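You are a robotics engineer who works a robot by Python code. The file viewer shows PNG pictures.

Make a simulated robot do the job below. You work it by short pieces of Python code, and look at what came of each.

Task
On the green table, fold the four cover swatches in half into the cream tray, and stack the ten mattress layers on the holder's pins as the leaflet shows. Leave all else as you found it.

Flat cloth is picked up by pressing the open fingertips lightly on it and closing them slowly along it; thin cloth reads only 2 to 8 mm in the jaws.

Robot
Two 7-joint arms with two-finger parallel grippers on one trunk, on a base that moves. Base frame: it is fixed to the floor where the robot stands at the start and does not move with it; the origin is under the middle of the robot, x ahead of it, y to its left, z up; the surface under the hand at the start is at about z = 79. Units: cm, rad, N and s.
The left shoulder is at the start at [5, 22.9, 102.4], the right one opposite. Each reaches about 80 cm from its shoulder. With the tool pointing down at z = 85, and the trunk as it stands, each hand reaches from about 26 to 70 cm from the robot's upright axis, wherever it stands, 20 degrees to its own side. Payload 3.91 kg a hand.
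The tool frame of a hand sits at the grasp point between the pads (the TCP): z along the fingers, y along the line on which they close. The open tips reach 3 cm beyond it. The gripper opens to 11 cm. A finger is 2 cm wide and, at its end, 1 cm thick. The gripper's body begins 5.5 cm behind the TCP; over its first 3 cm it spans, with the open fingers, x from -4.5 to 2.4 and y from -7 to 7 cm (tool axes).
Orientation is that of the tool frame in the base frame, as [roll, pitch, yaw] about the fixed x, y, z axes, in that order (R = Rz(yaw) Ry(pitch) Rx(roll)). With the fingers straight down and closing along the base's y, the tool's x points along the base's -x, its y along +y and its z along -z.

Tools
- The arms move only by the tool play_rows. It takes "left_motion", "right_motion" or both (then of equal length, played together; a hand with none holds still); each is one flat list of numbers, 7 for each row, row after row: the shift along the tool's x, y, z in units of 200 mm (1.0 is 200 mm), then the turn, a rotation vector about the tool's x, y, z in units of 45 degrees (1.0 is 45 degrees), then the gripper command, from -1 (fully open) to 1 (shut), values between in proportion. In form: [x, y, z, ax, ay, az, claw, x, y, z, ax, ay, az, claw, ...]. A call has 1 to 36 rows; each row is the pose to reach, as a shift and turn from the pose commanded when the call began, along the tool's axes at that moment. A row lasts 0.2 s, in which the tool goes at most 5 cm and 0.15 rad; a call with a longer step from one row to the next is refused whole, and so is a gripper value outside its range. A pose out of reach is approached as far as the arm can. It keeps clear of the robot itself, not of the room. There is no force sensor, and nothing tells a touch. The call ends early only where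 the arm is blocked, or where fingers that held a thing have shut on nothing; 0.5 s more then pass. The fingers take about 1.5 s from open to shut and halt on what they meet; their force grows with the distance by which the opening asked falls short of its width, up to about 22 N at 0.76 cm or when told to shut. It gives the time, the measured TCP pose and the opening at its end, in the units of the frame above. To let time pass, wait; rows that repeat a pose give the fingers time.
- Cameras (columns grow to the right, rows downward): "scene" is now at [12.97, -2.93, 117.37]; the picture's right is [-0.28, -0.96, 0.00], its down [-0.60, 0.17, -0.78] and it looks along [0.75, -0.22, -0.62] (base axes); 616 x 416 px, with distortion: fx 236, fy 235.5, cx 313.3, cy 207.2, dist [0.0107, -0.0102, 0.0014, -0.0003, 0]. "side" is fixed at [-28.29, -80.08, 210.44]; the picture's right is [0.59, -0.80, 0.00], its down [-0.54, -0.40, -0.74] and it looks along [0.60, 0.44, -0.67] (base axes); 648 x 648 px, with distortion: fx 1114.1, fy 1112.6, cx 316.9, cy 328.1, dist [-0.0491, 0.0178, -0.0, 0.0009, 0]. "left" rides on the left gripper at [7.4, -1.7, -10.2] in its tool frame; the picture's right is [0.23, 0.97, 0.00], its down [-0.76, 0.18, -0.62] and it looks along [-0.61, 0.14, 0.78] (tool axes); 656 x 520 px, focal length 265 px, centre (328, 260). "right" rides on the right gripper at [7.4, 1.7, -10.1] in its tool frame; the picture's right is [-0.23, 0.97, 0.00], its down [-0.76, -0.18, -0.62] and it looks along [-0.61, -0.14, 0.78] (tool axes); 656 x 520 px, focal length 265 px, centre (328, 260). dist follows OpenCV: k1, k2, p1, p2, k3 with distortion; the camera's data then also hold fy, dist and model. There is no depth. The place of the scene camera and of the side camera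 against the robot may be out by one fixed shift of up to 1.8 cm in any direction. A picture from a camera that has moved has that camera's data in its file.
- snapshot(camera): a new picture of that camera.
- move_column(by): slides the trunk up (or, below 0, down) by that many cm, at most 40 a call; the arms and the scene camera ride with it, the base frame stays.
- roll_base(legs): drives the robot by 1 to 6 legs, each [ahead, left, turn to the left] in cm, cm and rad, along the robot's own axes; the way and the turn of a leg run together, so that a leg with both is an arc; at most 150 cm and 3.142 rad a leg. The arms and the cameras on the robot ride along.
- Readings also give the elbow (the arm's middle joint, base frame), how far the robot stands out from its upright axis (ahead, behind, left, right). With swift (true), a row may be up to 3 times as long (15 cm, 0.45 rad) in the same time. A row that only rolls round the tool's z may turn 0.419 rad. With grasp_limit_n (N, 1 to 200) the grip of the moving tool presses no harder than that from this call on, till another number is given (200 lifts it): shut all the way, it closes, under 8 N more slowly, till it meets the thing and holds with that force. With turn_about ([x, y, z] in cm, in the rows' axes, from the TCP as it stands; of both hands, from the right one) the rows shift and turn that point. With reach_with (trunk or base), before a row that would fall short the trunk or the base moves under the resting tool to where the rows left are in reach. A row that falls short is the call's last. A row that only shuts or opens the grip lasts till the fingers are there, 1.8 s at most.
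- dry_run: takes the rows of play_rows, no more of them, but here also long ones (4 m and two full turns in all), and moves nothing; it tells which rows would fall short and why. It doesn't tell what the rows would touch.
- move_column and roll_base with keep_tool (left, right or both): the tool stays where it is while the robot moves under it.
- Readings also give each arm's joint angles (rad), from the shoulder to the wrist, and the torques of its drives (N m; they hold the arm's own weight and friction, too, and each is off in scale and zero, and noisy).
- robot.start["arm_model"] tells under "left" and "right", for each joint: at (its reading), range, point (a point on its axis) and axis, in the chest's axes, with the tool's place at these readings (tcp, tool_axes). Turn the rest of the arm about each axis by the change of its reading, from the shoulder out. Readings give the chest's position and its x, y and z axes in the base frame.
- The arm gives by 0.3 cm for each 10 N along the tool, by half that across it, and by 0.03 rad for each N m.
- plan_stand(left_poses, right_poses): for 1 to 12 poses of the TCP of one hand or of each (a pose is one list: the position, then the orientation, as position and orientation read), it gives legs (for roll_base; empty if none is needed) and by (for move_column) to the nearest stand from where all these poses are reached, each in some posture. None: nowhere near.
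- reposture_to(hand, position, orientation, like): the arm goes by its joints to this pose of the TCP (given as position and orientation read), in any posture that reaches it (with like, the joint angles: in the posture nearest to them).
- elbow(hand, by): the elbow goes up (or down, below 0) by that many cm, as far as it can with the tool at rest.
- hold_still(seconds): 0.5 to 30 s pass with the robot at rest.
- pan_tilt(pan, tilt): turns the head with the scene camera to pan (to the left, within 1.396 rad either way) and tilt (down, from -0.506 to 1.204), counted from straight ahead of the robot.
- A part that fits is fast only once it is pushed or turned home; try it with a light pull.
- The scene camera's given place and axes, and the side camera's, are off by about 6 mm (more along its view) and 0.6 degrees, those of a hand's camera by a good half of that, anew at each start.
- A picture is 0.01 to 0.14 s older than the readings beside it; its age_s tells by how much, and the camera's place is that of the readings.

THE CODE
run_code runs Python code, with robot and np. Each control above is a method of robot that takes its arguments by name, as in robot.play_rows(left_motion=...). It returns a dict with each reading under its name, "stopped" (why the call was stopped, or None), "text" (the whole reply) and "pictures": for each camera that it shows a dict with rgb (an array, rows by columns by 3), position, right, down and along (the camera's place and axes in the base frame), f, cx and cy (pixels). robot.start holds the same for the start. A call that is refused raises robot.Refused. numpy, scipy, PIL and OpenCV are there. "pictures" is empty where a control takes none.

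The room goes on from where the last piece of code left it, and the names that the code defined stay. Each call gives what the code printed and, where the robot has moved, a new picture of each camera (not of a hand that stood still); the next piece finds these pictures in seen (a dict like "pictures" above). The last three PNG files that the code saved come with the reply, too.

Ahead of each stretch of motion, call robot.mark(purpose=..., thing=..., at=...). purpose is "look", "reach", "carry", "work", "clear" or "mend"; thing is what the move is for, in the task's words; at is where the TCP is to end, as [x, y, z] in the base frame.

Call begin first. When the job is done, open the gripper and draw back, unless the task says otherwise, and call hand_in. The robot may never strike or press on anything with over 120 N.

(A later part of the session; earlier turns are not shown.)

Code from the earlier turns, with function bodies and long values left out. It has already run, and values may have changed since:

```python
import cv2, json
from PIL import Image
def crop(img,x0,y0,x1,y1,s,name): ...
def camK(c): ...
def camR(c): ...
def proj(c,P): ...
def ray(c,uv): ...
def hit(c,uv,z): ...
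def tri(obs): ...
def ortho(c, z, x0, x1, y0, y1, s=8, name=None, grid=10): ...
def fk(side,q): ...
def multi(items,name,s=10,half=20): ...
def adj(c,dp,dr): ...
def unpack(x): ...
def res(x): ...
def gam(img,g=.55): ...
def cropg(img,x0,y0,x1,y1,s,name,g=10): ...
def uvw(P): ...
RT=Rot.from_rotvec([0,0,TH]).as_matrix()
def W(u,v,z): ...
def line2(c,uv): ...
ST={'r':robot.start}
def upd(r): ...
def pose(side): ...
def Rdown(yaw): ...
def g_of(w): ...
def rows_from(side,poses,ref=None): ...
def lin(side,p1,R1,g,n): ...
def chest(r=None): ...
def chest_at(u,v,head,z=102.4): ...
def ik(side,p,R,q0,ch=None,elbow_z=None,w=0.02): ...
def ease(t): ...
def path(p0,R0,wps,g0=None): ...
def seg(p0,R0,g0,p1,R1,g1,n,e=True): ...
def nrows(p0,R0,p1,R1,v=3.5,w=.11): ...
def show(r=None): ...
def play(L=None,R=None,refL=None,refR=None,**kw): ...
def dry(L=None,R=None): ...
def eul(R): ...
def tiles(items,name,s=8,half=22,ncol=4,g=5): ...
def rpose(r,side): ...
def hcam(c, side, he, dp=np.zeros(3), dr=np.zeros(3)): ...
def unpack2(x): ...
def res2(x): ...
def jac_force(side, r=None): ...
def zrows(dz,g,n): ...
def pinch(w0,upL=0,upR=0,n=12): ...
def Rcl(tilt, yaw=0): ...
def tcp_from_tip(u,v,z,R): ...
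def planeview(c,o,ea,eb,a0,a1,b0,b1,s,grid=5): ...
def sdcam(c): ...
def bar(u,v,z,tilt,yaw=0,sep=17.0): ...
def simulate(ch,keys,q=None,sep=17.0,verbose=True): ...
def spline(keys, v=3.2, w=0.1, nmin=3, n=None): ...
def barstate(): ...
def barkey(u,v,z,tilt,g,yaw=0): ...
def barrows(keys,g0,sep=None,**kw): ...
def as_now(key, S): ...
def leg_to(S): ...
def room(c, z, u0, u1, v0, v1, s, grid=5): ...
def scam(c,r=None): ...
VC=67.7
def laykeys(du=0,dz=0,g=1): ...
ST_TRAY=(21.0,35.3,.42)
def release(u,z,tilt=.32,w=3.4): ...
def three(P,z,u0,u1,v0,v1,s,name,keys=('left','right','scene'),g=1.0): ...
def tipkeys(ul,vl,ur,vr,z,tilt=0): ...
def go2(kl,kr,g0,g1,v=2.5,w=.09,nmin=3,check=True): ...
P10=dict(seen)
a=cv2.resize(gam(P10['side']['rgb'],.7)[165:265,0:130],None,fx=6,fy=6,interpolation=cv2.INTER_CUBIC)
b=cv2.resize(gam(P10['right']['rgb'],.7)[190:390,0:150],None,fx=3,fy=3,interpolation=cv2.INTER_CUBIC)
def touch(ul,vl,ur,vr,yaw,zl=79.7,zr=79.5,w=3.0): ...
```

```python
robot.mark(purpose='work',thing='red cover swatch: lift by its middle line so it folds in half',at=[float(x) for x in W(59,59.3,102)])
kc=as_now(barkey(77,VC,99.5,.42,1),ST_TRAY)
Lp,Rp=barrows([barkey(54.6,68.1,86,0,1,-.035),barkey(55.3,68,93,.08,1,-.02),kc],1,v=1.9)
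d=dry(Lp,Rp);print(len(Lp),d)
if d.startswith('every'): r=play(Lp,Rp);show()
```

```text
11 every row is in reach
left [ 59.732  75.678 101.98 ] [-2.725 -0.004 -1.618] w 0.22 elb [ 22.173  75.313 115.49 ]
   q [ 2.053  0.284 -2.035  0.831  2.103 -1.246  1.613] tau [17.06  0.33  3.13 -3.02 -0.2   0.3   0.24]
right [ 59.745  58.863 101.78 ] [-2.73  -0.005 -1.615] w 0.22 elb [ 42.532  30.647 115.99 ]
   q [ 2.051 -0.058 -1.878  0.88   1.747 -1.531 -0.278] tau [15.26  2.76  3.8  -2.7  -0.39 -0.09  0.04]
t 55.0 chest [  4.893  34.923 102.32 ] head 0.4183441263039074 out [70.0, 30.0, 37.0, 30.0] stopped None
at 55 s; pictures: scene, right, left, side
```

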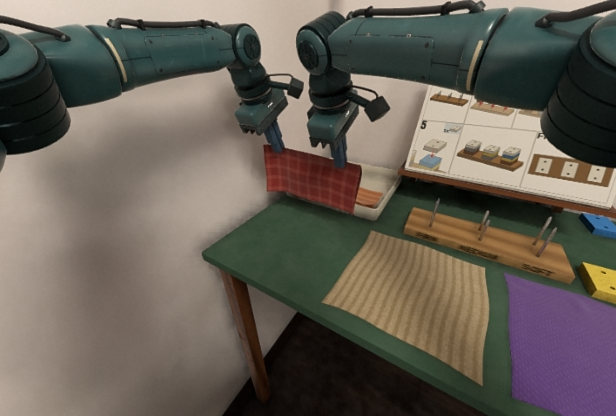

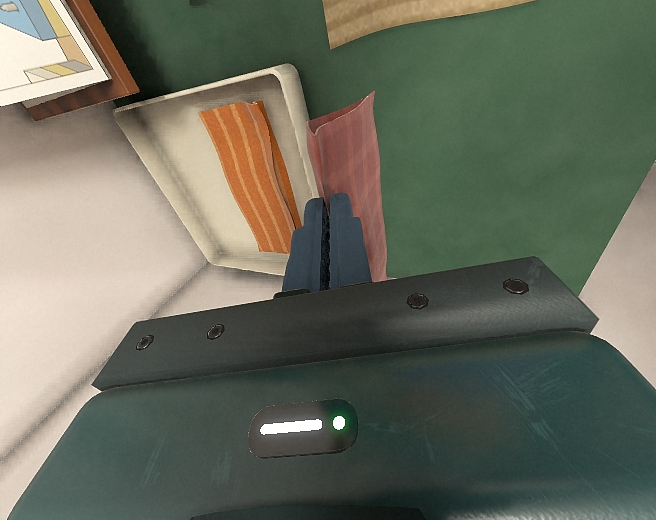

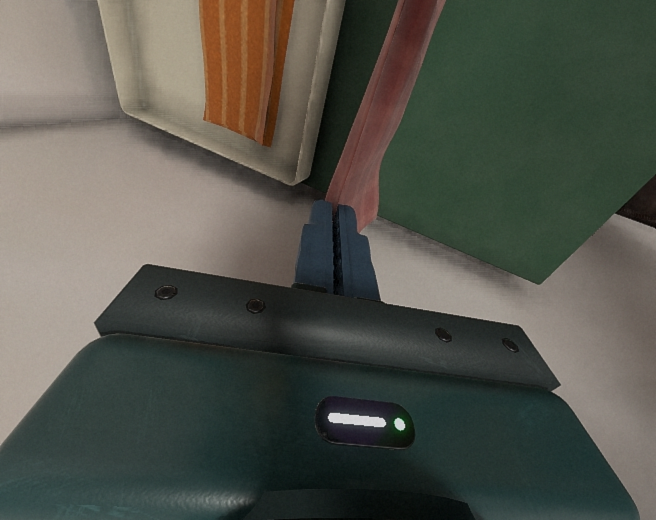

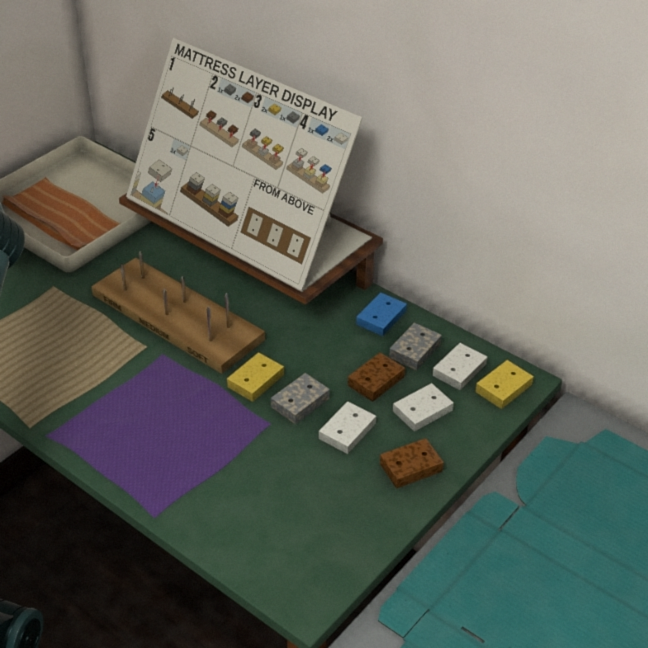

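```python
robot.mark(purpose='carry',thing='red cover swatch to the cream tray',at=[float(x) for x in W(76.7,59.3,85.2)])
r=upd(robot.roll_base(legs=[leg_to(ST_TRAY)]));show()
def lay(dz=0,du=0):
    keys=[barkey(85.3+du,VC,98.5,.70,1),barkey(90+du,VC,95.2+dz,.87,1),barkey(90+du,VC,92.6+dz,.84,1),barkey(87.6+du,VC,90.7+dz,.72,1),barkey(83+du,VC,86.4+dz,.52,1),barkey(77.7+du,VC,82.3+dz,.32,1)]
    Lp,Rp=barrows(keys,1,v=1.6,w=.07);d=dry(Lp,Rp);print(len(Lp),d)
    if d.startswith('every'): r=play(Lp,Rp);show()
if not r['stopped']: lay()
```

```text
left [ 75.717  76.135 101.95 ] [-2.726 -0.004 -1.616] w 0.22 elb [ 38.172  75.691 115.49 ]
   q [ 2.053  0.284 -2.035  0.831  2.103 -1.248  1.613] tau [16.76 -0.49  3.5  -3.44 -0.19  0.22  0.28]
right [ 75.751  59.301 101.71 ] [-2.726  0.    -1.613] w 0.22 elb [ 58.615  30.928 116.09 ]
   q [ 2.053 -0.052 -1.878  0.89   1.745 -1.524 -0.271] tau [15.08  3.96  4.17 -3.05 -0.34 -0.07  0.05]
t 56.6 chest [ 20.961  35.324 102.32 ] head 0.4197368742339154 out [70.0, 30.0, 37.0, 30.0] stopped None
20 every row is in reach
left [76.719 76.108 85.18 ] [-2.819 -0.002 -1.613] w 0.22 elb [ 40.941  76.23  107.79 ]
   q [ 1.784  0.262 -2.079  0.841  2.009 -1.065  1.642] tau [18.11  0.1   3.14 -3.28 -0.16  0.16  0.27]
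right [76.812 59.297 85.16 ] [-2.824 -0.003 -1.612] w 0.22 elb [ 61.731  31.072 108.01 ]
   q [ 1.778 -0.019 -1.955  0.958  1.651 -1.318 -0.183] tau [15.82  1.01  4.9  -2.75 -0.17 -0.17 -0.06]
t 61.0 chest [ 20.991  35.325 102.31 ] head 0.4197368742339154 out [72.0, 30.0, 36.0, 30.0] stopped None
at 61 s; pictures: scene, right, left, side
```

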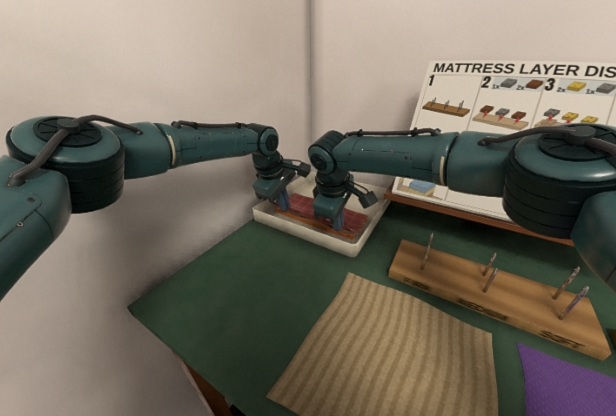

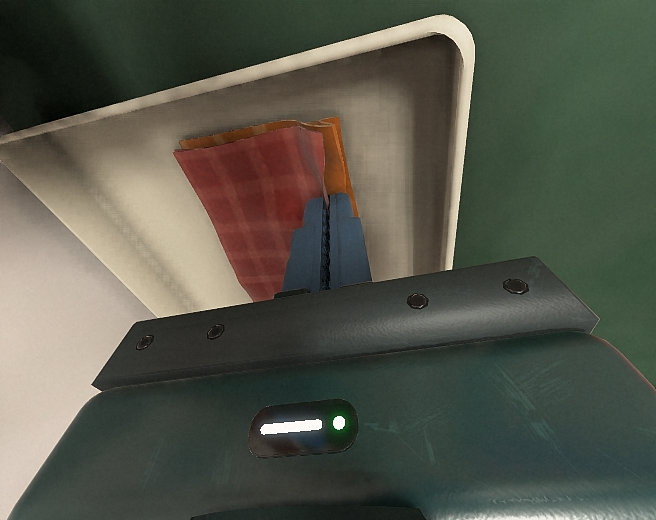

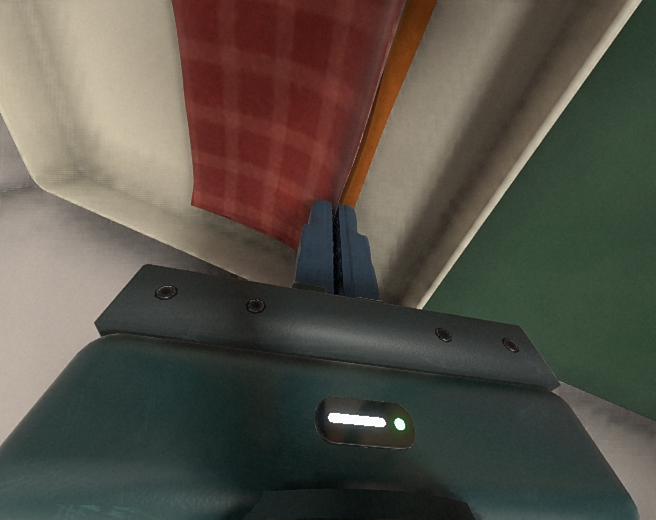

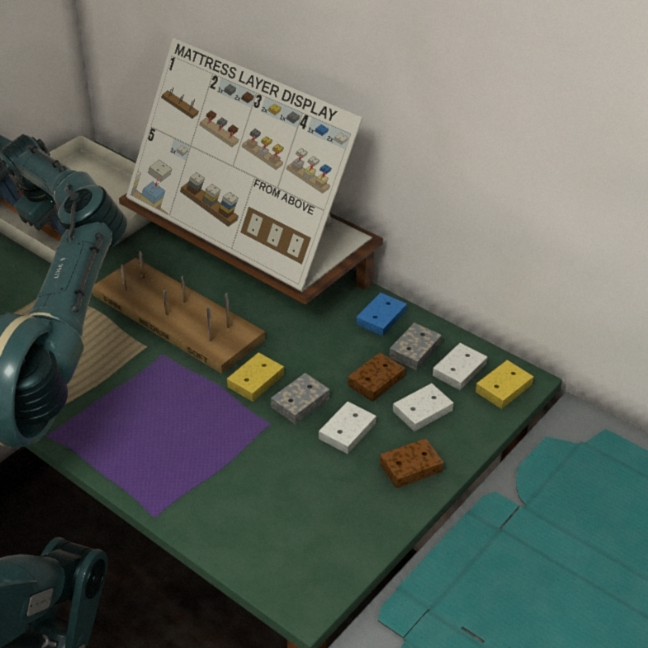

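```python
robot.mark(purpose='clear',thing='red cover swatch',at=[float(x) for x in W(74,59.3,94.7)])
Lp,Rp=release(77.7,82.3,w=3.0);d=dry(Lp,Rp);print(d)
r=play(Lp,Rp);show()
simulate(chest(),[(75,VC,92,.27),(68,61,92,.15),(60,50,90,.05),(53.8,41,84.5,0),(53.8,41,80,0),(54,41,93,0),(60,55,98,.2),(68,63,99,.4),(78,VC,99.5,.5)],sep=16.8)
```

```text
every row is in reach
left [74.467 76.121 94.66 ] [-2.873 -0.002 -1.616] w 3.02 elb [ 39.339  76.252 112.7  ]
   q [ 1.951  0.283 -2.053  0.859  2.07  -1.279  1.632] tau [17.8  -0.11  3.32 -2.79 -0.18  0.29  0.36]
right [74.323 59.22  94.71 ] [-2.868  0.002 -1.614] w 3.02 elb [ 60.653  30.315 112.79 ]
   q [ 1.934 -0.01  -1.861  0.972  1.766 -1.485 -0.213] tau [15.84  1.29  4.86 -2.56 -0.29  0.05  0.03]
t 63.5 chest [ 21.011  35.326 102.32 ] head 0.4197368742339154 out [70.0, 30.0, 37.0, 30.0] stopped None
(75, 67.7, 92, 0.27) ['l e0.0 d56.9 elb[ 39.  76. 113.]', 'r e0.0 d55.9 elb[ 61.  30. 113.]'] [ 1.96  0.29 -2.05  0.88  2.07 -1.28  1.64] [ 1.94 -0.01 -1.86  0.96  1.77 -1.49 -0.22]
(68, 61, 92, 0.15) ['l e0.0 d51.0 elb[ 36.  78. 116.]', 'r e0.0 d48.2 elb[ 63.  23. 115.]'] [ 2.1   0.37 -2.09  1.3   2.08 -1.3   1.92] [ 2.02  0.24 -1.82  1.45  1.87 -1.5  -0.  ]
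(60, 50, 90, 0.05) ['l e0.0 d43.7 elb[ 35.  76. 119.]', 'r e0.0 d36.1 elb[ 63.  12. 115.]'] [ 2.21  0.32 -2.07  1.68  2.13 -1.25  2.27] [ 2.08  0.59 -1.82  2.01  1.93 -1.45  0.2 ]
(53.8, 41, 84.5, 0) ['l e0.0 d38.8 elb[ 38.  72. 120.]', 'r e0.0 d25.2 elb[ 62.   4. 112.]'] [ 2.2   0.16 -2.06  1.9   2.11 -1.08  2.59] [ 2.06  0.86 -1.9   2.42  1.82 -1.37  0.34]
(53.8, 41, 80, 0) ['l e0.0 d38.6 elb[ 40.  71. 118.]', 'r e0.0 d24.9 elb[ 63.   5. 110.]'] [ 2.13  0.11 -2.13  1.91  2.03 -0.98  2.64] [ 1.95  0.84 -1.98  2.44  1.65 -1.3   0.38]
(54, 41, 93, 0) ['l e0.0 d40.8 elb[ 36.  72. 122.]', 'r e0.0 d28.0 elb[ 60.   3. 115.]'] [ 2.3   0.21 -1.93  1.81  2.25 -1.28  2.51] [ 2.21  0.87 -1.73  2.32  2.09 -1.54  0.26]
(60, 55, 98, 0.2) ['l e0.0 d43.3 elb[ 30.  79. 121.]', 'r e0.0 d40.4 elb[ 61.  17. 120.]'] [ 2.33  0.5  -2.01  1.7   2.1  -1.32  2.19] [ 2.22  0.39 -1.73  1.83  1.98 -1.57  0.22]
(68, 63, 99, 0.4) ['l e0.0 d48.2 elb[ 31.  80. 119.]', 'r e0.0 d48.4 elb[ 59.  25. 120.]'] [ 2.23  0.54 -2.04  1.45  1.99 -1.19  1.96] [ 2.18  0.15 -1.83  1.44  1.79 -1.54  0.07]
(78, 67.7, 99.5, 0.5) ['l e0.0 d56.7 elb[ 38.  77. 115.]', 'r e0.0 d56.3 elb[ 59.  31. 117.]'] [ 2.04  0.33 -1.98  0.9   2.02 -1.17  1.66] [ 2.07 -0.05 -1.9   0.93  1.69 -1.49 -0.23]
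at 63 s; pictures: scene, right, left, side
```

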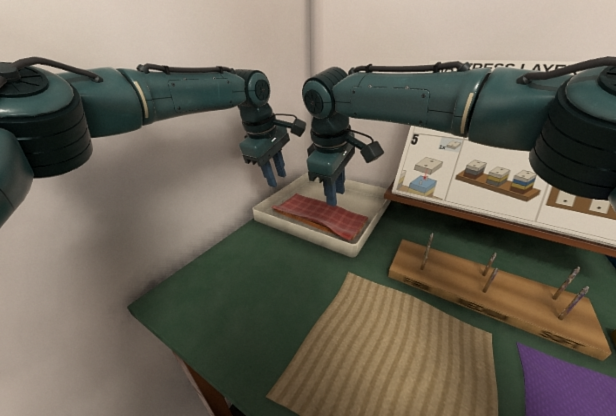

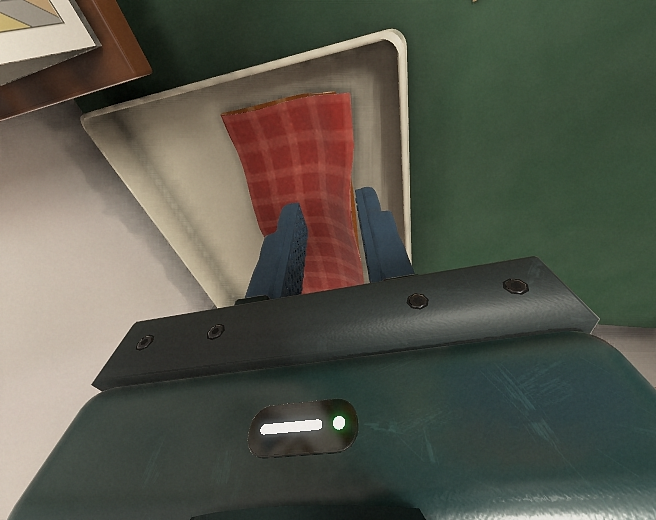

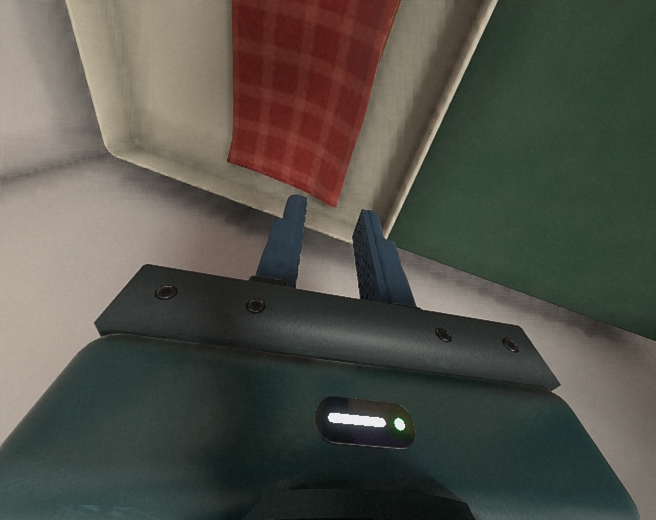

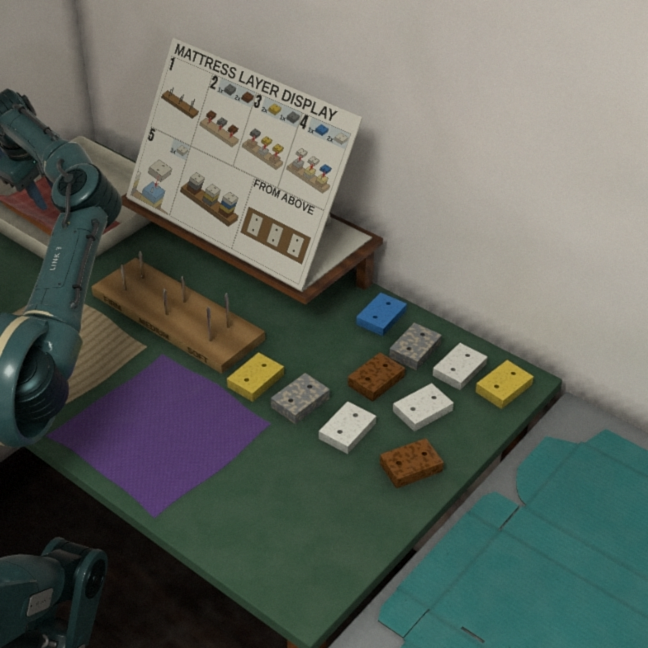

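```python
P11=dict(seen)
robot.mark(purpose='reach',thing='beige cover swatch',at=[float(x) for x in W(54,32.1,83)])
r=upd(robot.roll_base(legs=[leg_to((6.0,9.0,.42))]));show()
if not r['stopped']:
    kl,kr=tipkeys(54.0,48.9,53.9,32.1,84.5)
    r=go2(kl,kr,g_of(3.0),g_of(3.0));show()
    P12={k:robot.snapshot(camera=k)['pictures'][k] for k in('left','right')}
    three(P12,79.8,38,70,25,57,21,'a.png',('left','right'),.7)
```

```text
left [59.203 49.831 94.69 ] [-2.871 -0.002 -1.616] w 3.02 elb [ 24.063  49.991 112.69 ]
   q [ 1.951  0.284 -2.053  0.86   2.07  -1.278  1.632] tau [17.22 -0.65  3.42 -2.7  -0.12  0.18  0.37]
right [59.037 32.968 94.69 ] [-2.866  0.002 -1.614] w 3.02 elb [ 45.367   4.064 112.81 ]
   q [ 1.934 -0.01  -1.861  0.972  1.765 -1.485 -0.213] tau [15.22  2.04  4.53 -2.67 -0.15  0.05  0.03]
t 65.9 chest [  5.717   9.044 102.33 ] head 0.4196438868034261 out [70.0, 30.0, 37.0, 30.0] stopped None
left [53.98  48.856 87.48 ] [-3.14  -0.002 -1.616] w 3.02 elb [ 24.225  50.888 110.49 ]
   q [ 1.88   0.309 -2.093  0.974  2.059 -1.405  1.693] tau [16.89 -0.8   3.5  -2.82 -0.1  -0.06  0.33]
right [53.891 32.066 87.49 ] [-3.14   0.    -1.623] w 3.02 elb [ 47.142   2.819 108.91 ]
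   q [ 1.801  0.051 -1.824  1.084  1.887 -1.471 -0.154] tau [15.89  1.68  5.28 -2.21  0.08 -0.06 -0.01]
t 67.6 chest [  5.678   9.012 102.26 ] head 0.4197368742339154 out [66.0, 30.0, 38.0, 30.0] stopped None
at 68 s; pictures: scene, right, left, side, a.png
```

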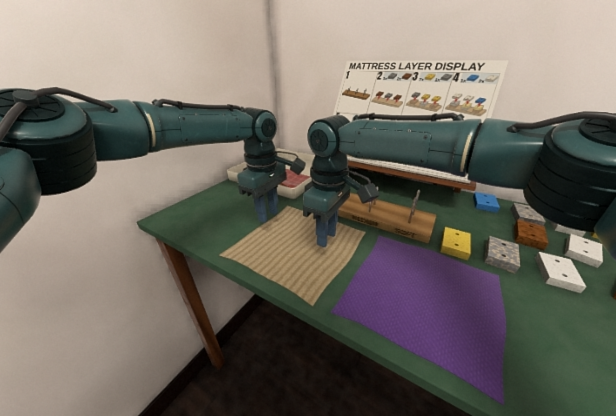

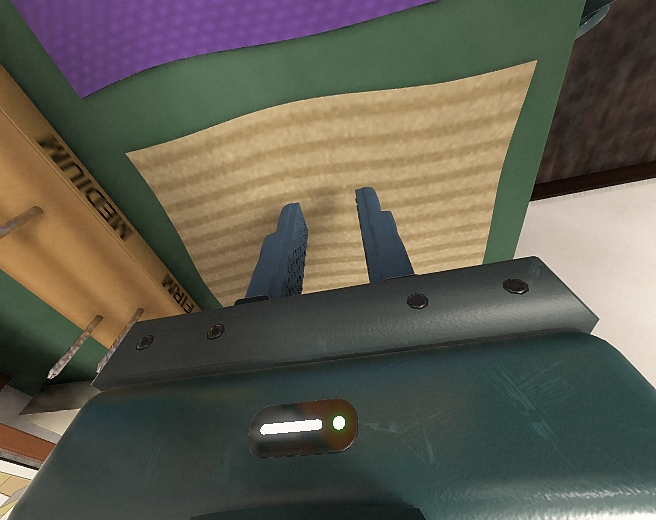

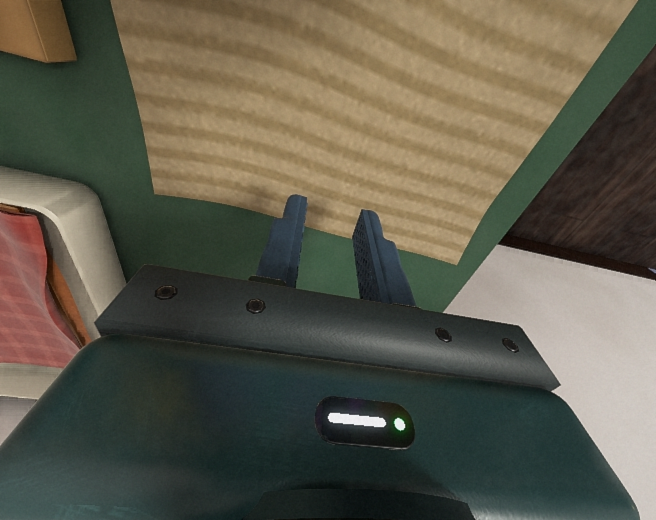

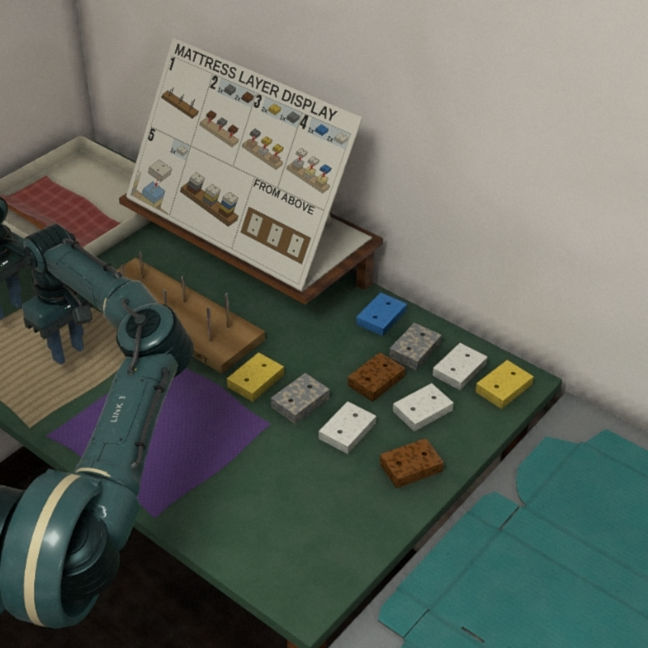

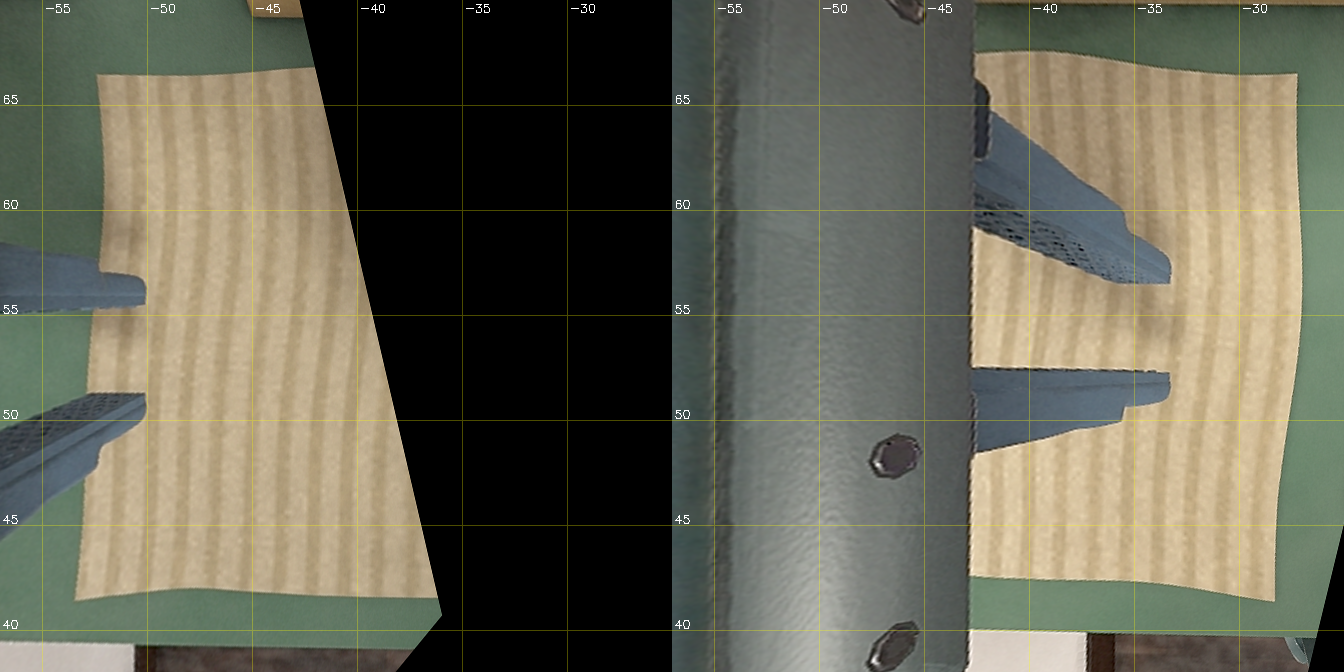

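```python
r=touch(54.2,48.45,54.2,31.65,-0.035)
if r['left_position'][2]>82.82 and r['right_position'][2]>82.65:
    robot.mark(purpose='work',thing='beige cover swatch: pinch its middle line',at=[float(x) for x in pose('right')[0]])
    r=pinch(2.9,0,0,n=7);show()
```

```text
left [54.177 48.464 83.03 ] [-3.142  0.005 -1.649] w 3.02 elb [ 24.957  50.63  108.49 ]
   q [ 1.812  0.29  -2.129  0.974  2.046 -1.319  1.672] tau [13.99 -0.26  2.83 -1.86 -0.07 -0.07  0.36]
right [54.208 31.69  82.96 ] [-3.137  0.002 -1.646] w 3.01 elb [ 47.73    2.644 106.51 ]
   q [ 1.721  0.061 -1.852  1.101  1.827 -1.398 -0.122] tau [12.27  0.27  3.84 -1.07  0.02  0.1   0.1 ]
t 69.1 chest [  5.62   8.97 102.36] head 0.4197368742339154 out [66.0, 30.0, 38.0, 30.0] stopped None
left Fz 5.008875553485486
right Fz 7.2630976185808525
left [54.159 48.423 83.03 ] [ 3.141  0.001 -1.656] w 0.22 elb [ 24.943  50.719 108.5  ]
   q [ 1.812  0.291 -2.126  0.976  2.044 -1.321  1.667] tau [14.6  -0.68  2.86 -2.1  -0.17  0.19  0.3 ]
right [54.297 31.713 82.95 ] [-3.141  0.    -1.647] w 0.22 elb [ 47.716   2.754 106.3  ]
   q [ 1.717  0.059 -1.848  1.091  1.827 -1.407 -0.127] tau [11.97  0.01  3.91 -0.68  0.21  0.07  0.07]
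t 72.5 chest [  5.62   8.96 102.33] head 0.4196438868034261 out [66.0, 30.0, 38.0, 30.0] stopped None
at 73 s; pictures: scene, right, left, side
```

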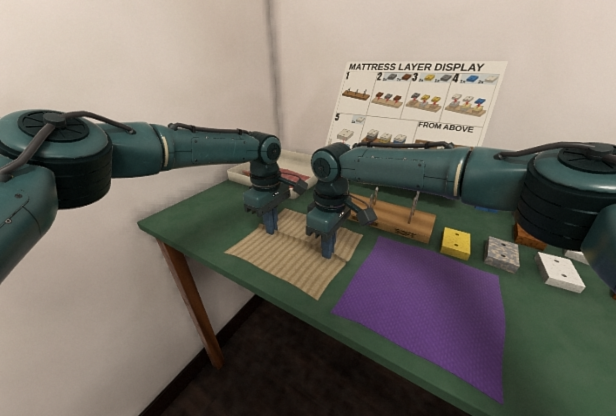

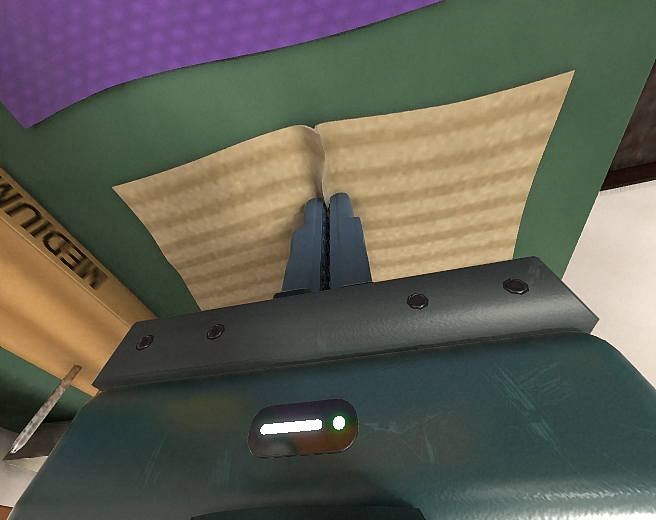

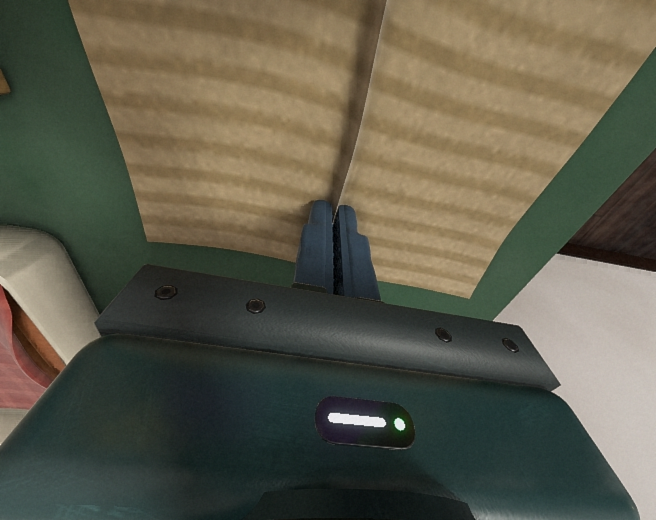

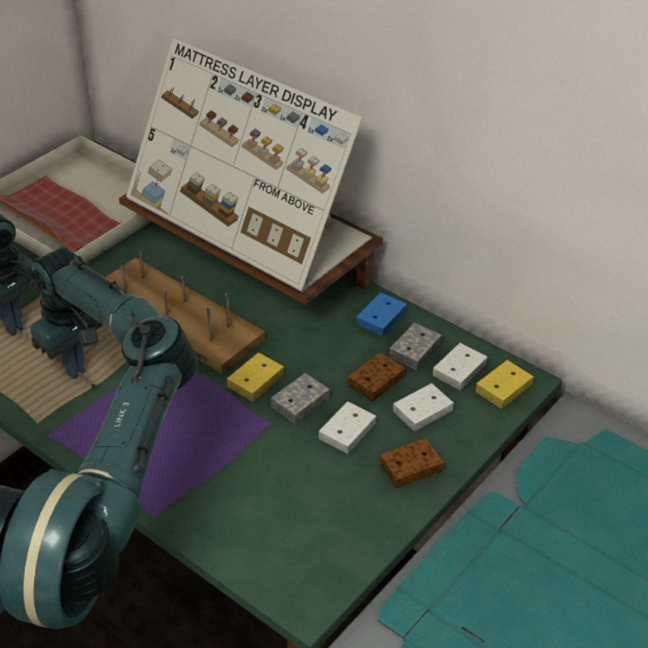

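```python
robot.mark(purpose='work',thing='beige cover swatch: lift by its middle line so it folds in half',at=[float(x) for x in W(60,33,104)])
kc=as_now(barkey(77,VC,101.5,.42,1),ST_TRAY)
Lp,Rp=barrows([barkey(54.2,40.05,86,0,1,-.035),barkey(55,40.2,93.5,.08,1,-.02),kc],1,v=1.9)
d=dry(Lp,Rp);print(len(Lp),d)
if d.startswith('every'):
    r=play(Lp,Rp);show()
    if not r['stopped'] and min(r['left_gripper_width'],r['right_gripper_width'])>.12:
        robot.mark(purpose='carry',thing='beige cover swatch to the cream tray',at=[float(x) for x in W(76.7,59.3,85.7)])
        r=upd(robot.roll_base(legs=[leg_to(ST_TRAY)]));show()
```

```text
13 every row is in reach
left [ 60.458  49.745 103.96 ] [-2.724  0.002 -1.613] w 0.22 elb [ 23.212  48.843 115.9  ]
   q [ 2.059  0.265 -1.991  0.778  2.079 -1.302  1.604] tau [16.55  0.39  3.36 -2.72 -0.18  0.29  0.31]
right [ 60.44   32.949 103.77 ] [-2.721  0.002 -1.611] w 0.22 elb [ 43.125   4.758 116.4  ]
   q [ 2.059 -0.059 -1.826  0.852  1.714 -1.571 -0.297] tau [16.22  3.32  3.73 -2.62 -0.47  0.12  0.12]
t 75.7 chest [  5.708   9.004 102.38 ] head 0.4196438868034261 out [70.0, 30.0, 36.0, 30.0] stopped None
left [ 75.848  76.121 103.94 ] [-2.724  0.002 -1.613] w 0.22 elb [ 38.602  75.229 115.91 ]
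   q [ 2.059  0.265 -1.991  0.778  2.079 -1.302  1.604] tau [16.77  0.24  3.43 -3.15 -0.13  0.3   0.27]
right [ 75.849  59.355 103.81 ] [-2.723  0.    -1.611] w 0.22 elb [ 58.521  31.245 116.41 ]
   q [ 2.059 -0.061 -1.824  0.846  1.716 -1.574 -0.298] tau [15.46  2.88  4.42 -2.81 -0.4  -0.06  0.01]
t 78.2 chest [ 21.139  35.371 102.37 ] head 0.42072092072229905 out [70.0, 30.0, 36.0, 30.0] stopped None
at 78 s; pictures: scene, right, left, side
```

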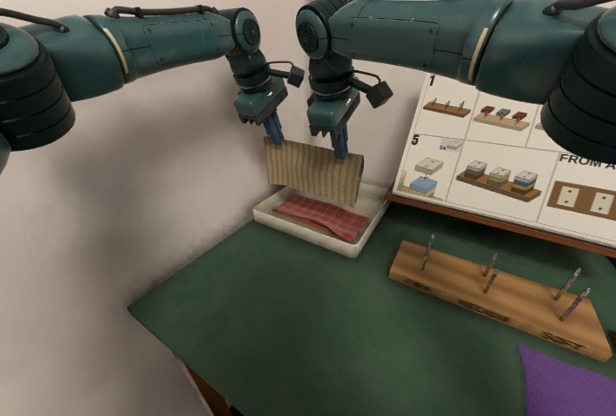

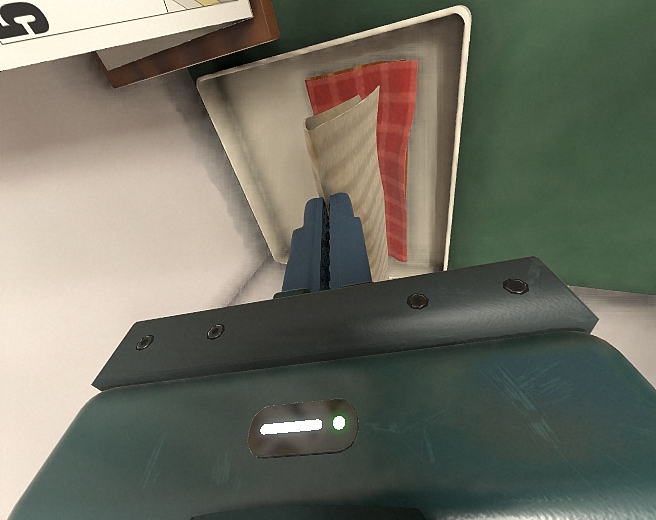

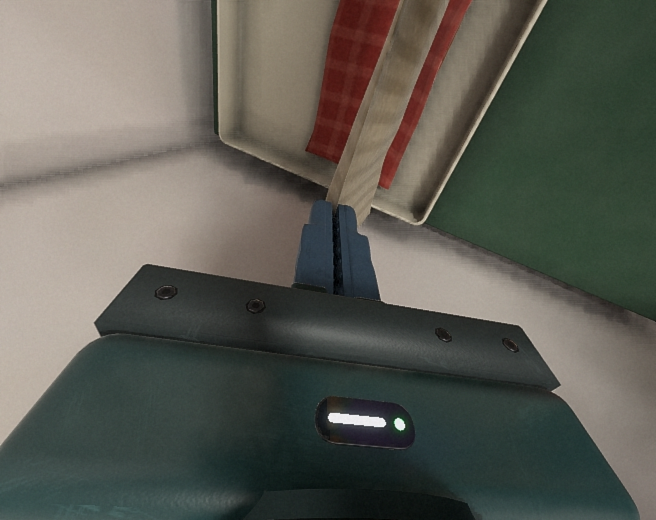

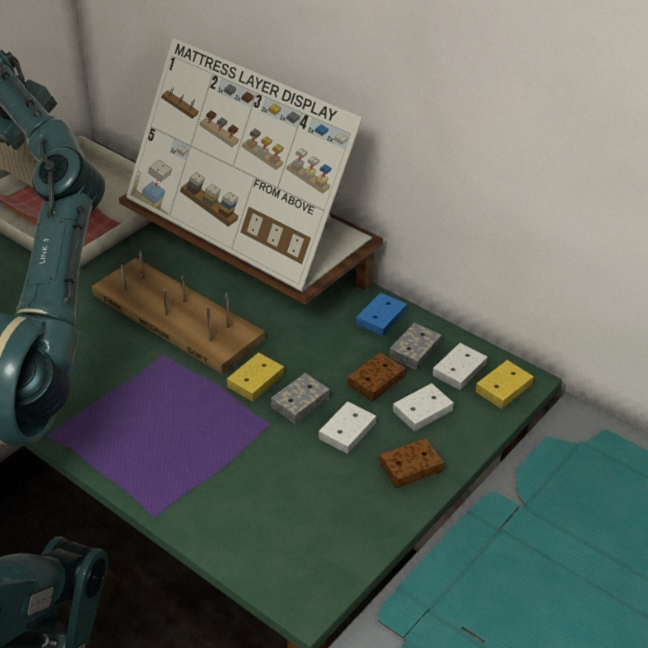

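```python
P13=dict(seen)
crop(gam(P13['scene']['rgb'],.7),245,175,395,265,8,'a.png')
a=cv2.resize(gam(P12['left']['rgb'],.7)[180:400,0:140],None,fx=4,fy=4,interpolation=cv2.INTER_CUBIC)
Image.fromarray(a).save('b.png')
Image.fromarray(planeview(scam(P13['scene']),W(76.5,0,0),-RT[:,1],[0,0,1],-84,-50,77,88,35,grid=1)).save('c.png')
```

```text
at 78 s; pictures: a.png, b.png, c.png
```

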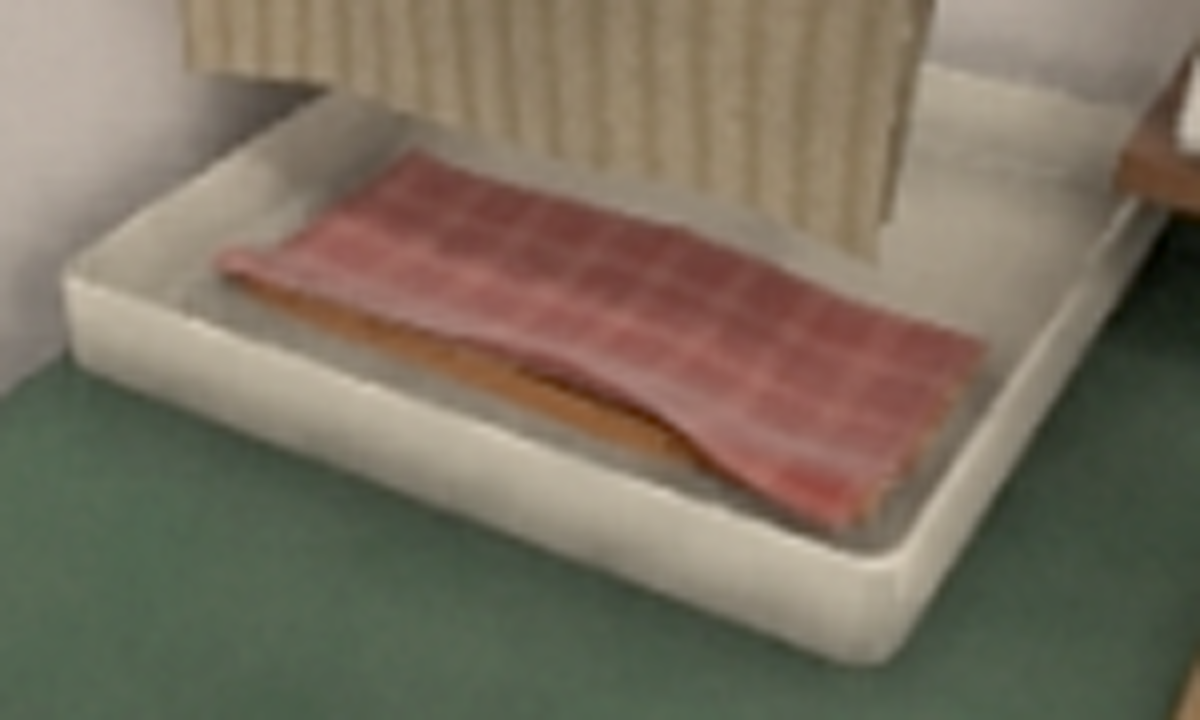

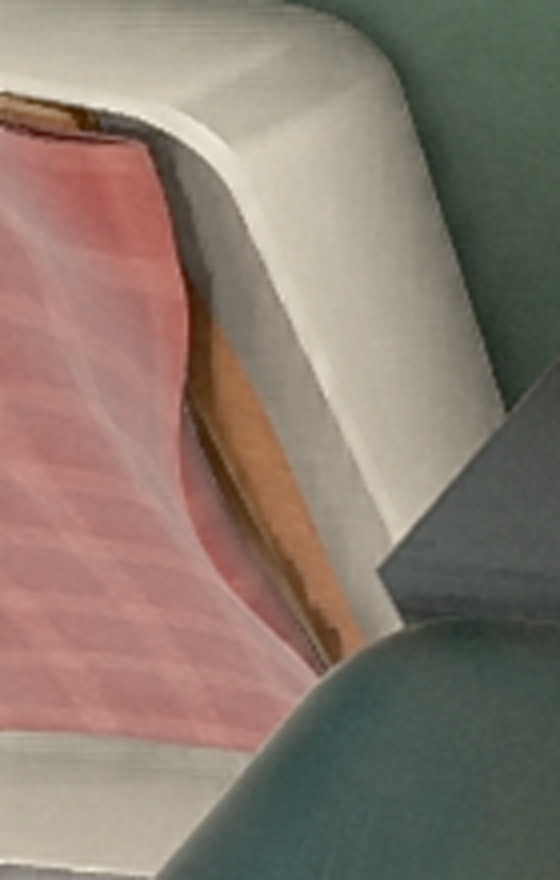

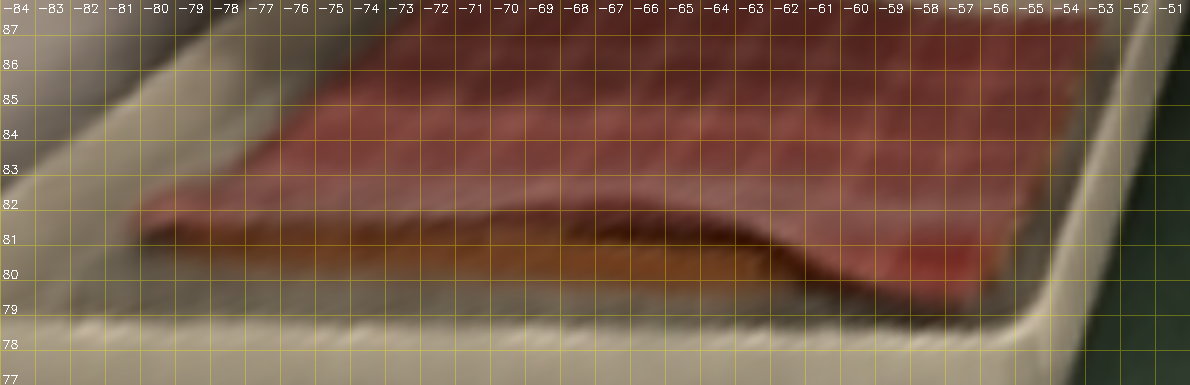

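```python
def lay(dz=0,du=0,dt=0):
    keys=[barkey(85.3+du,VC,99.3,.70+dt,1),barkey(90+du,VC,95.2+dz,.87+dt,1),barkey(90+du,VC,92.6+dz*.6,.84+dt,1),barkey(87.6+du,VC,90.7+dz*.6,.72+dt,1),barkey(83+du,VC,86.4+dz,.52+dt,1),barkey(77.7+du,VC,82.3+dz,.32+dt,1)]
    Lp,Rp=barrows(keys,1,v=1.6,w=.07);d=dry(Lp,Rp);print(len(Lp),d)
    if d.startswith('every'):
        r=play(Lp,Rp);show();return not r['stopped']
if lay(.5,1.1,.06):
    robot.mark(purpose='clear',thing='beige cover swatch',at=[float(x) for x in W(75,59.3,95.2)])
    Lp,Rp=release(78.8,82.8,tilt=.38,w=3.0);d=dry(Lp,Rp);print(d)
    r=play(Lp,Rp);show()
```

```text
20 every row is in reach
left [77.729 76.132 85.59 ] [-2.765  0.003 -1.611] w 0.22 elb [ 41.062  76.446 107.89 ]
   q [ 1.785  0.265 -2.077  0.855  1.991 -1.009  1.66 ] tau [17.97 -0.27  3.53 -2.87 -0.19  0.24  0.3 ]
right [77.591 59.33  85.56 ] [-2.759  0.004 -1.614] w 0.22 elb [ 62.009  30.904 108.3  ]
   q [ 1.785 -0.009 -1.958  0.993  1.585 -1.302 -0.14 ] tau [16.87  1.91  4.28 -2.09 -0.25 -0.01  0.02]
t 83.5 chest [ 21.148  35.392 102.4  ] head 0.42072092072229905 out [72.0, 30.0, 37.0, 30.0] stopped None
every row is in reach
left [75.308 76.098 95.2  ] [-2.808 -0.005 -1.615] w 3.02 elb [ 39.021  76.878 113.01 ]
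   q [ 1.957  0.305 -2.039  0.902  2.046 -1.213  1.658] tau [17.5   0.04  3.8  -2.6  -0.15  0.18  0.35]
right [75.33  59.303 95.08 ] [-2.812 -0.003 -1.618] w 3.02 elb [ 60.828  30.443 112.8  ]
   q [ 1.93  -0.009 -1.852  0.979  1.7   -1.484 -0.199] tau [16.13  2.59  4.73 -2.34 -0.38  0.1   0.06]
t 86.0 chest [ 21.158  35.402 102.47 ] head 0.42072092072229905 out [70.0, 30.0, 38.0, 30.0] stopped None
at 86 s; pictures: scene, right, left, side
```

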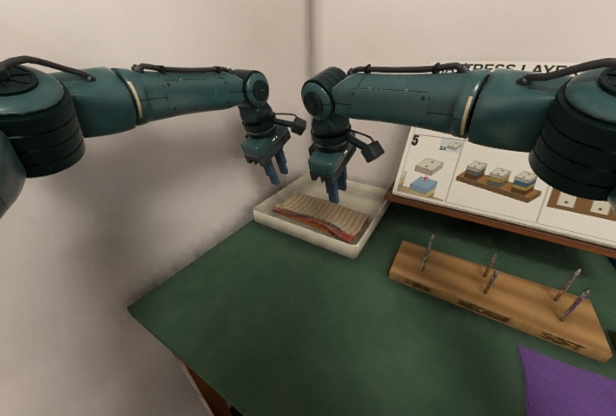

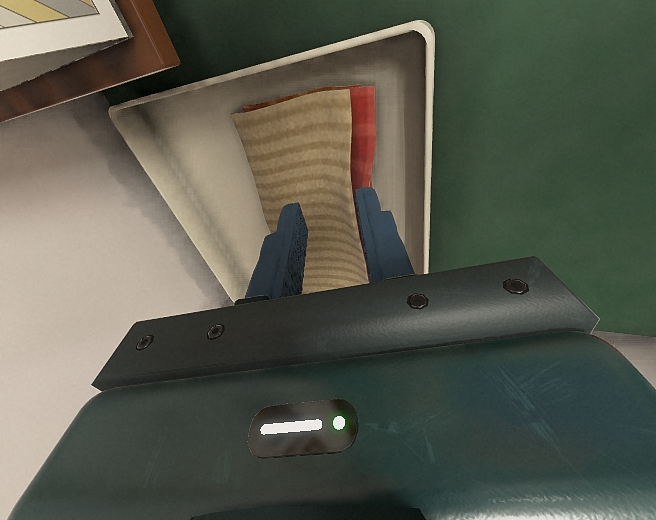

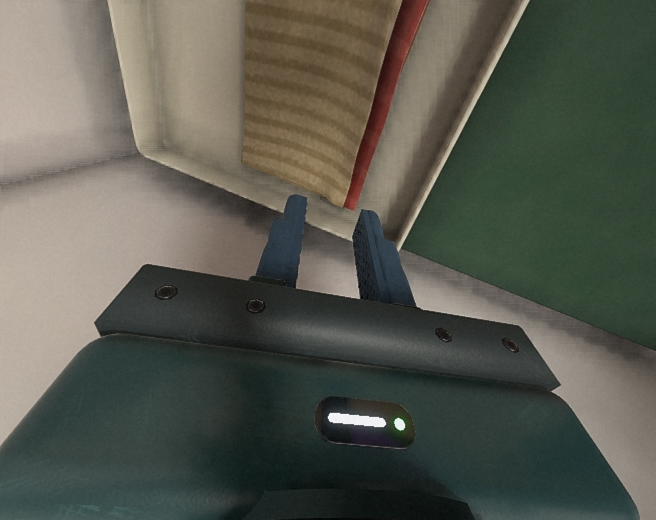

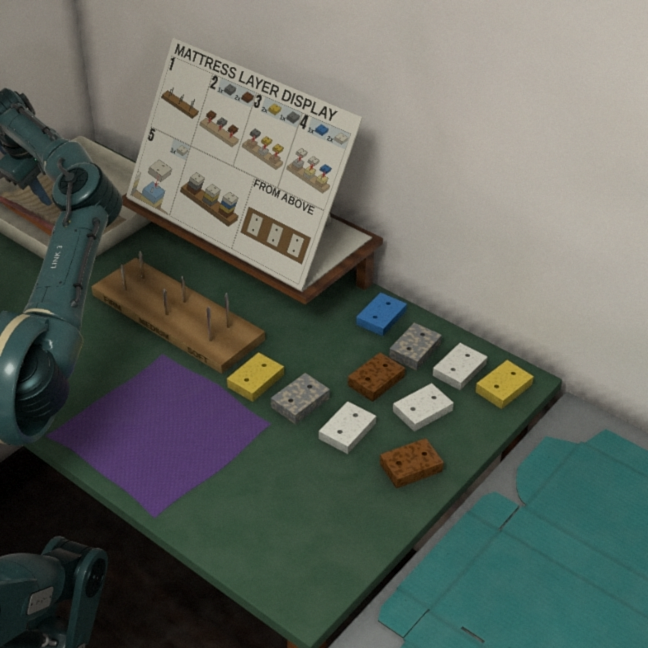

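```python
P14=dict(seen)
robot.mark(purpose='reach',thing='purple cover swatch',at=[float(x) for x in W(53.7,3.4,83)])
r=upd(robot.roll_base(legs=[leg_to((3.5,-11.0,.30))]));show()
if not r['stopped']:
    kl,kr=tipkeys(53.7,20.2,53.7,3.4,84.5)
    r=go2(kl,kr,g_of(3.0),g_of(3.0));show()
    P15={k:robot.snapshot(camera=k)['pictures'][k] for k in('left','right')}
    three(P15,79.8,38,70,-3,29,21,'a.png',('left','right'),.7)
```

```text
left [62.    22.976 95.19 ] [-2.807 -0.005 -1.731] w 3.02 elb [ 26.018  28.054 113.   ]
   q [ 1.957  0.307 -2.039  0.904  2.046 -1.211  1.658] tau [16.79 -0.36  3.66 -2.69 -0.13  0.21  0.32]
right [60.074  6.308 95.1  ] [-2.81  -0.002 -1.737] w 3.02 elb [ 42.325 -20.62  112.79 ]
   q [ 1.929 -0.009 -1.85   0.977  1.698 -1.484 -0.199] tau [15.26  1.68  4.78 -2.48 -0.31  0.05  0.01]
t 89.9 chest [  3.428 -11.053 102.46 ] head 0.3023850010444008 out [70.0, 30.0, 38.0, 30.0] stopped None
left [53.691 20.197 87.48 ] [ 3.138  0.002 -1.615] w 3.02 elb [ 25.68   28.931 112.51 ]
   q [ 1.948  0.339 -2.142  1.168  2.082 -1.342  1.934] tau [15.89 -0.49  4.   -3.1  -0.08 -0.12  0.24]
right [53.716  3.342 87.55 ] [ 3.138  0.    -1.613] w 3.02 elb [ 44.819 -25.297 108.9  ]
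   q [ 1.794  0.159 -1.792  1.225  1.845 -1.477 -0.243] tau [15.26  0.45  5.95 -1.59  0.   -0.06  0.04]
t 91.6 chest [  3.439 -11.072 102.47 ] head 0.30228834898563495 out [64.0, 30.0, 39.0, 32.0] stopped None
at 92 s; pictures: scene, right, left, side, a.png
```

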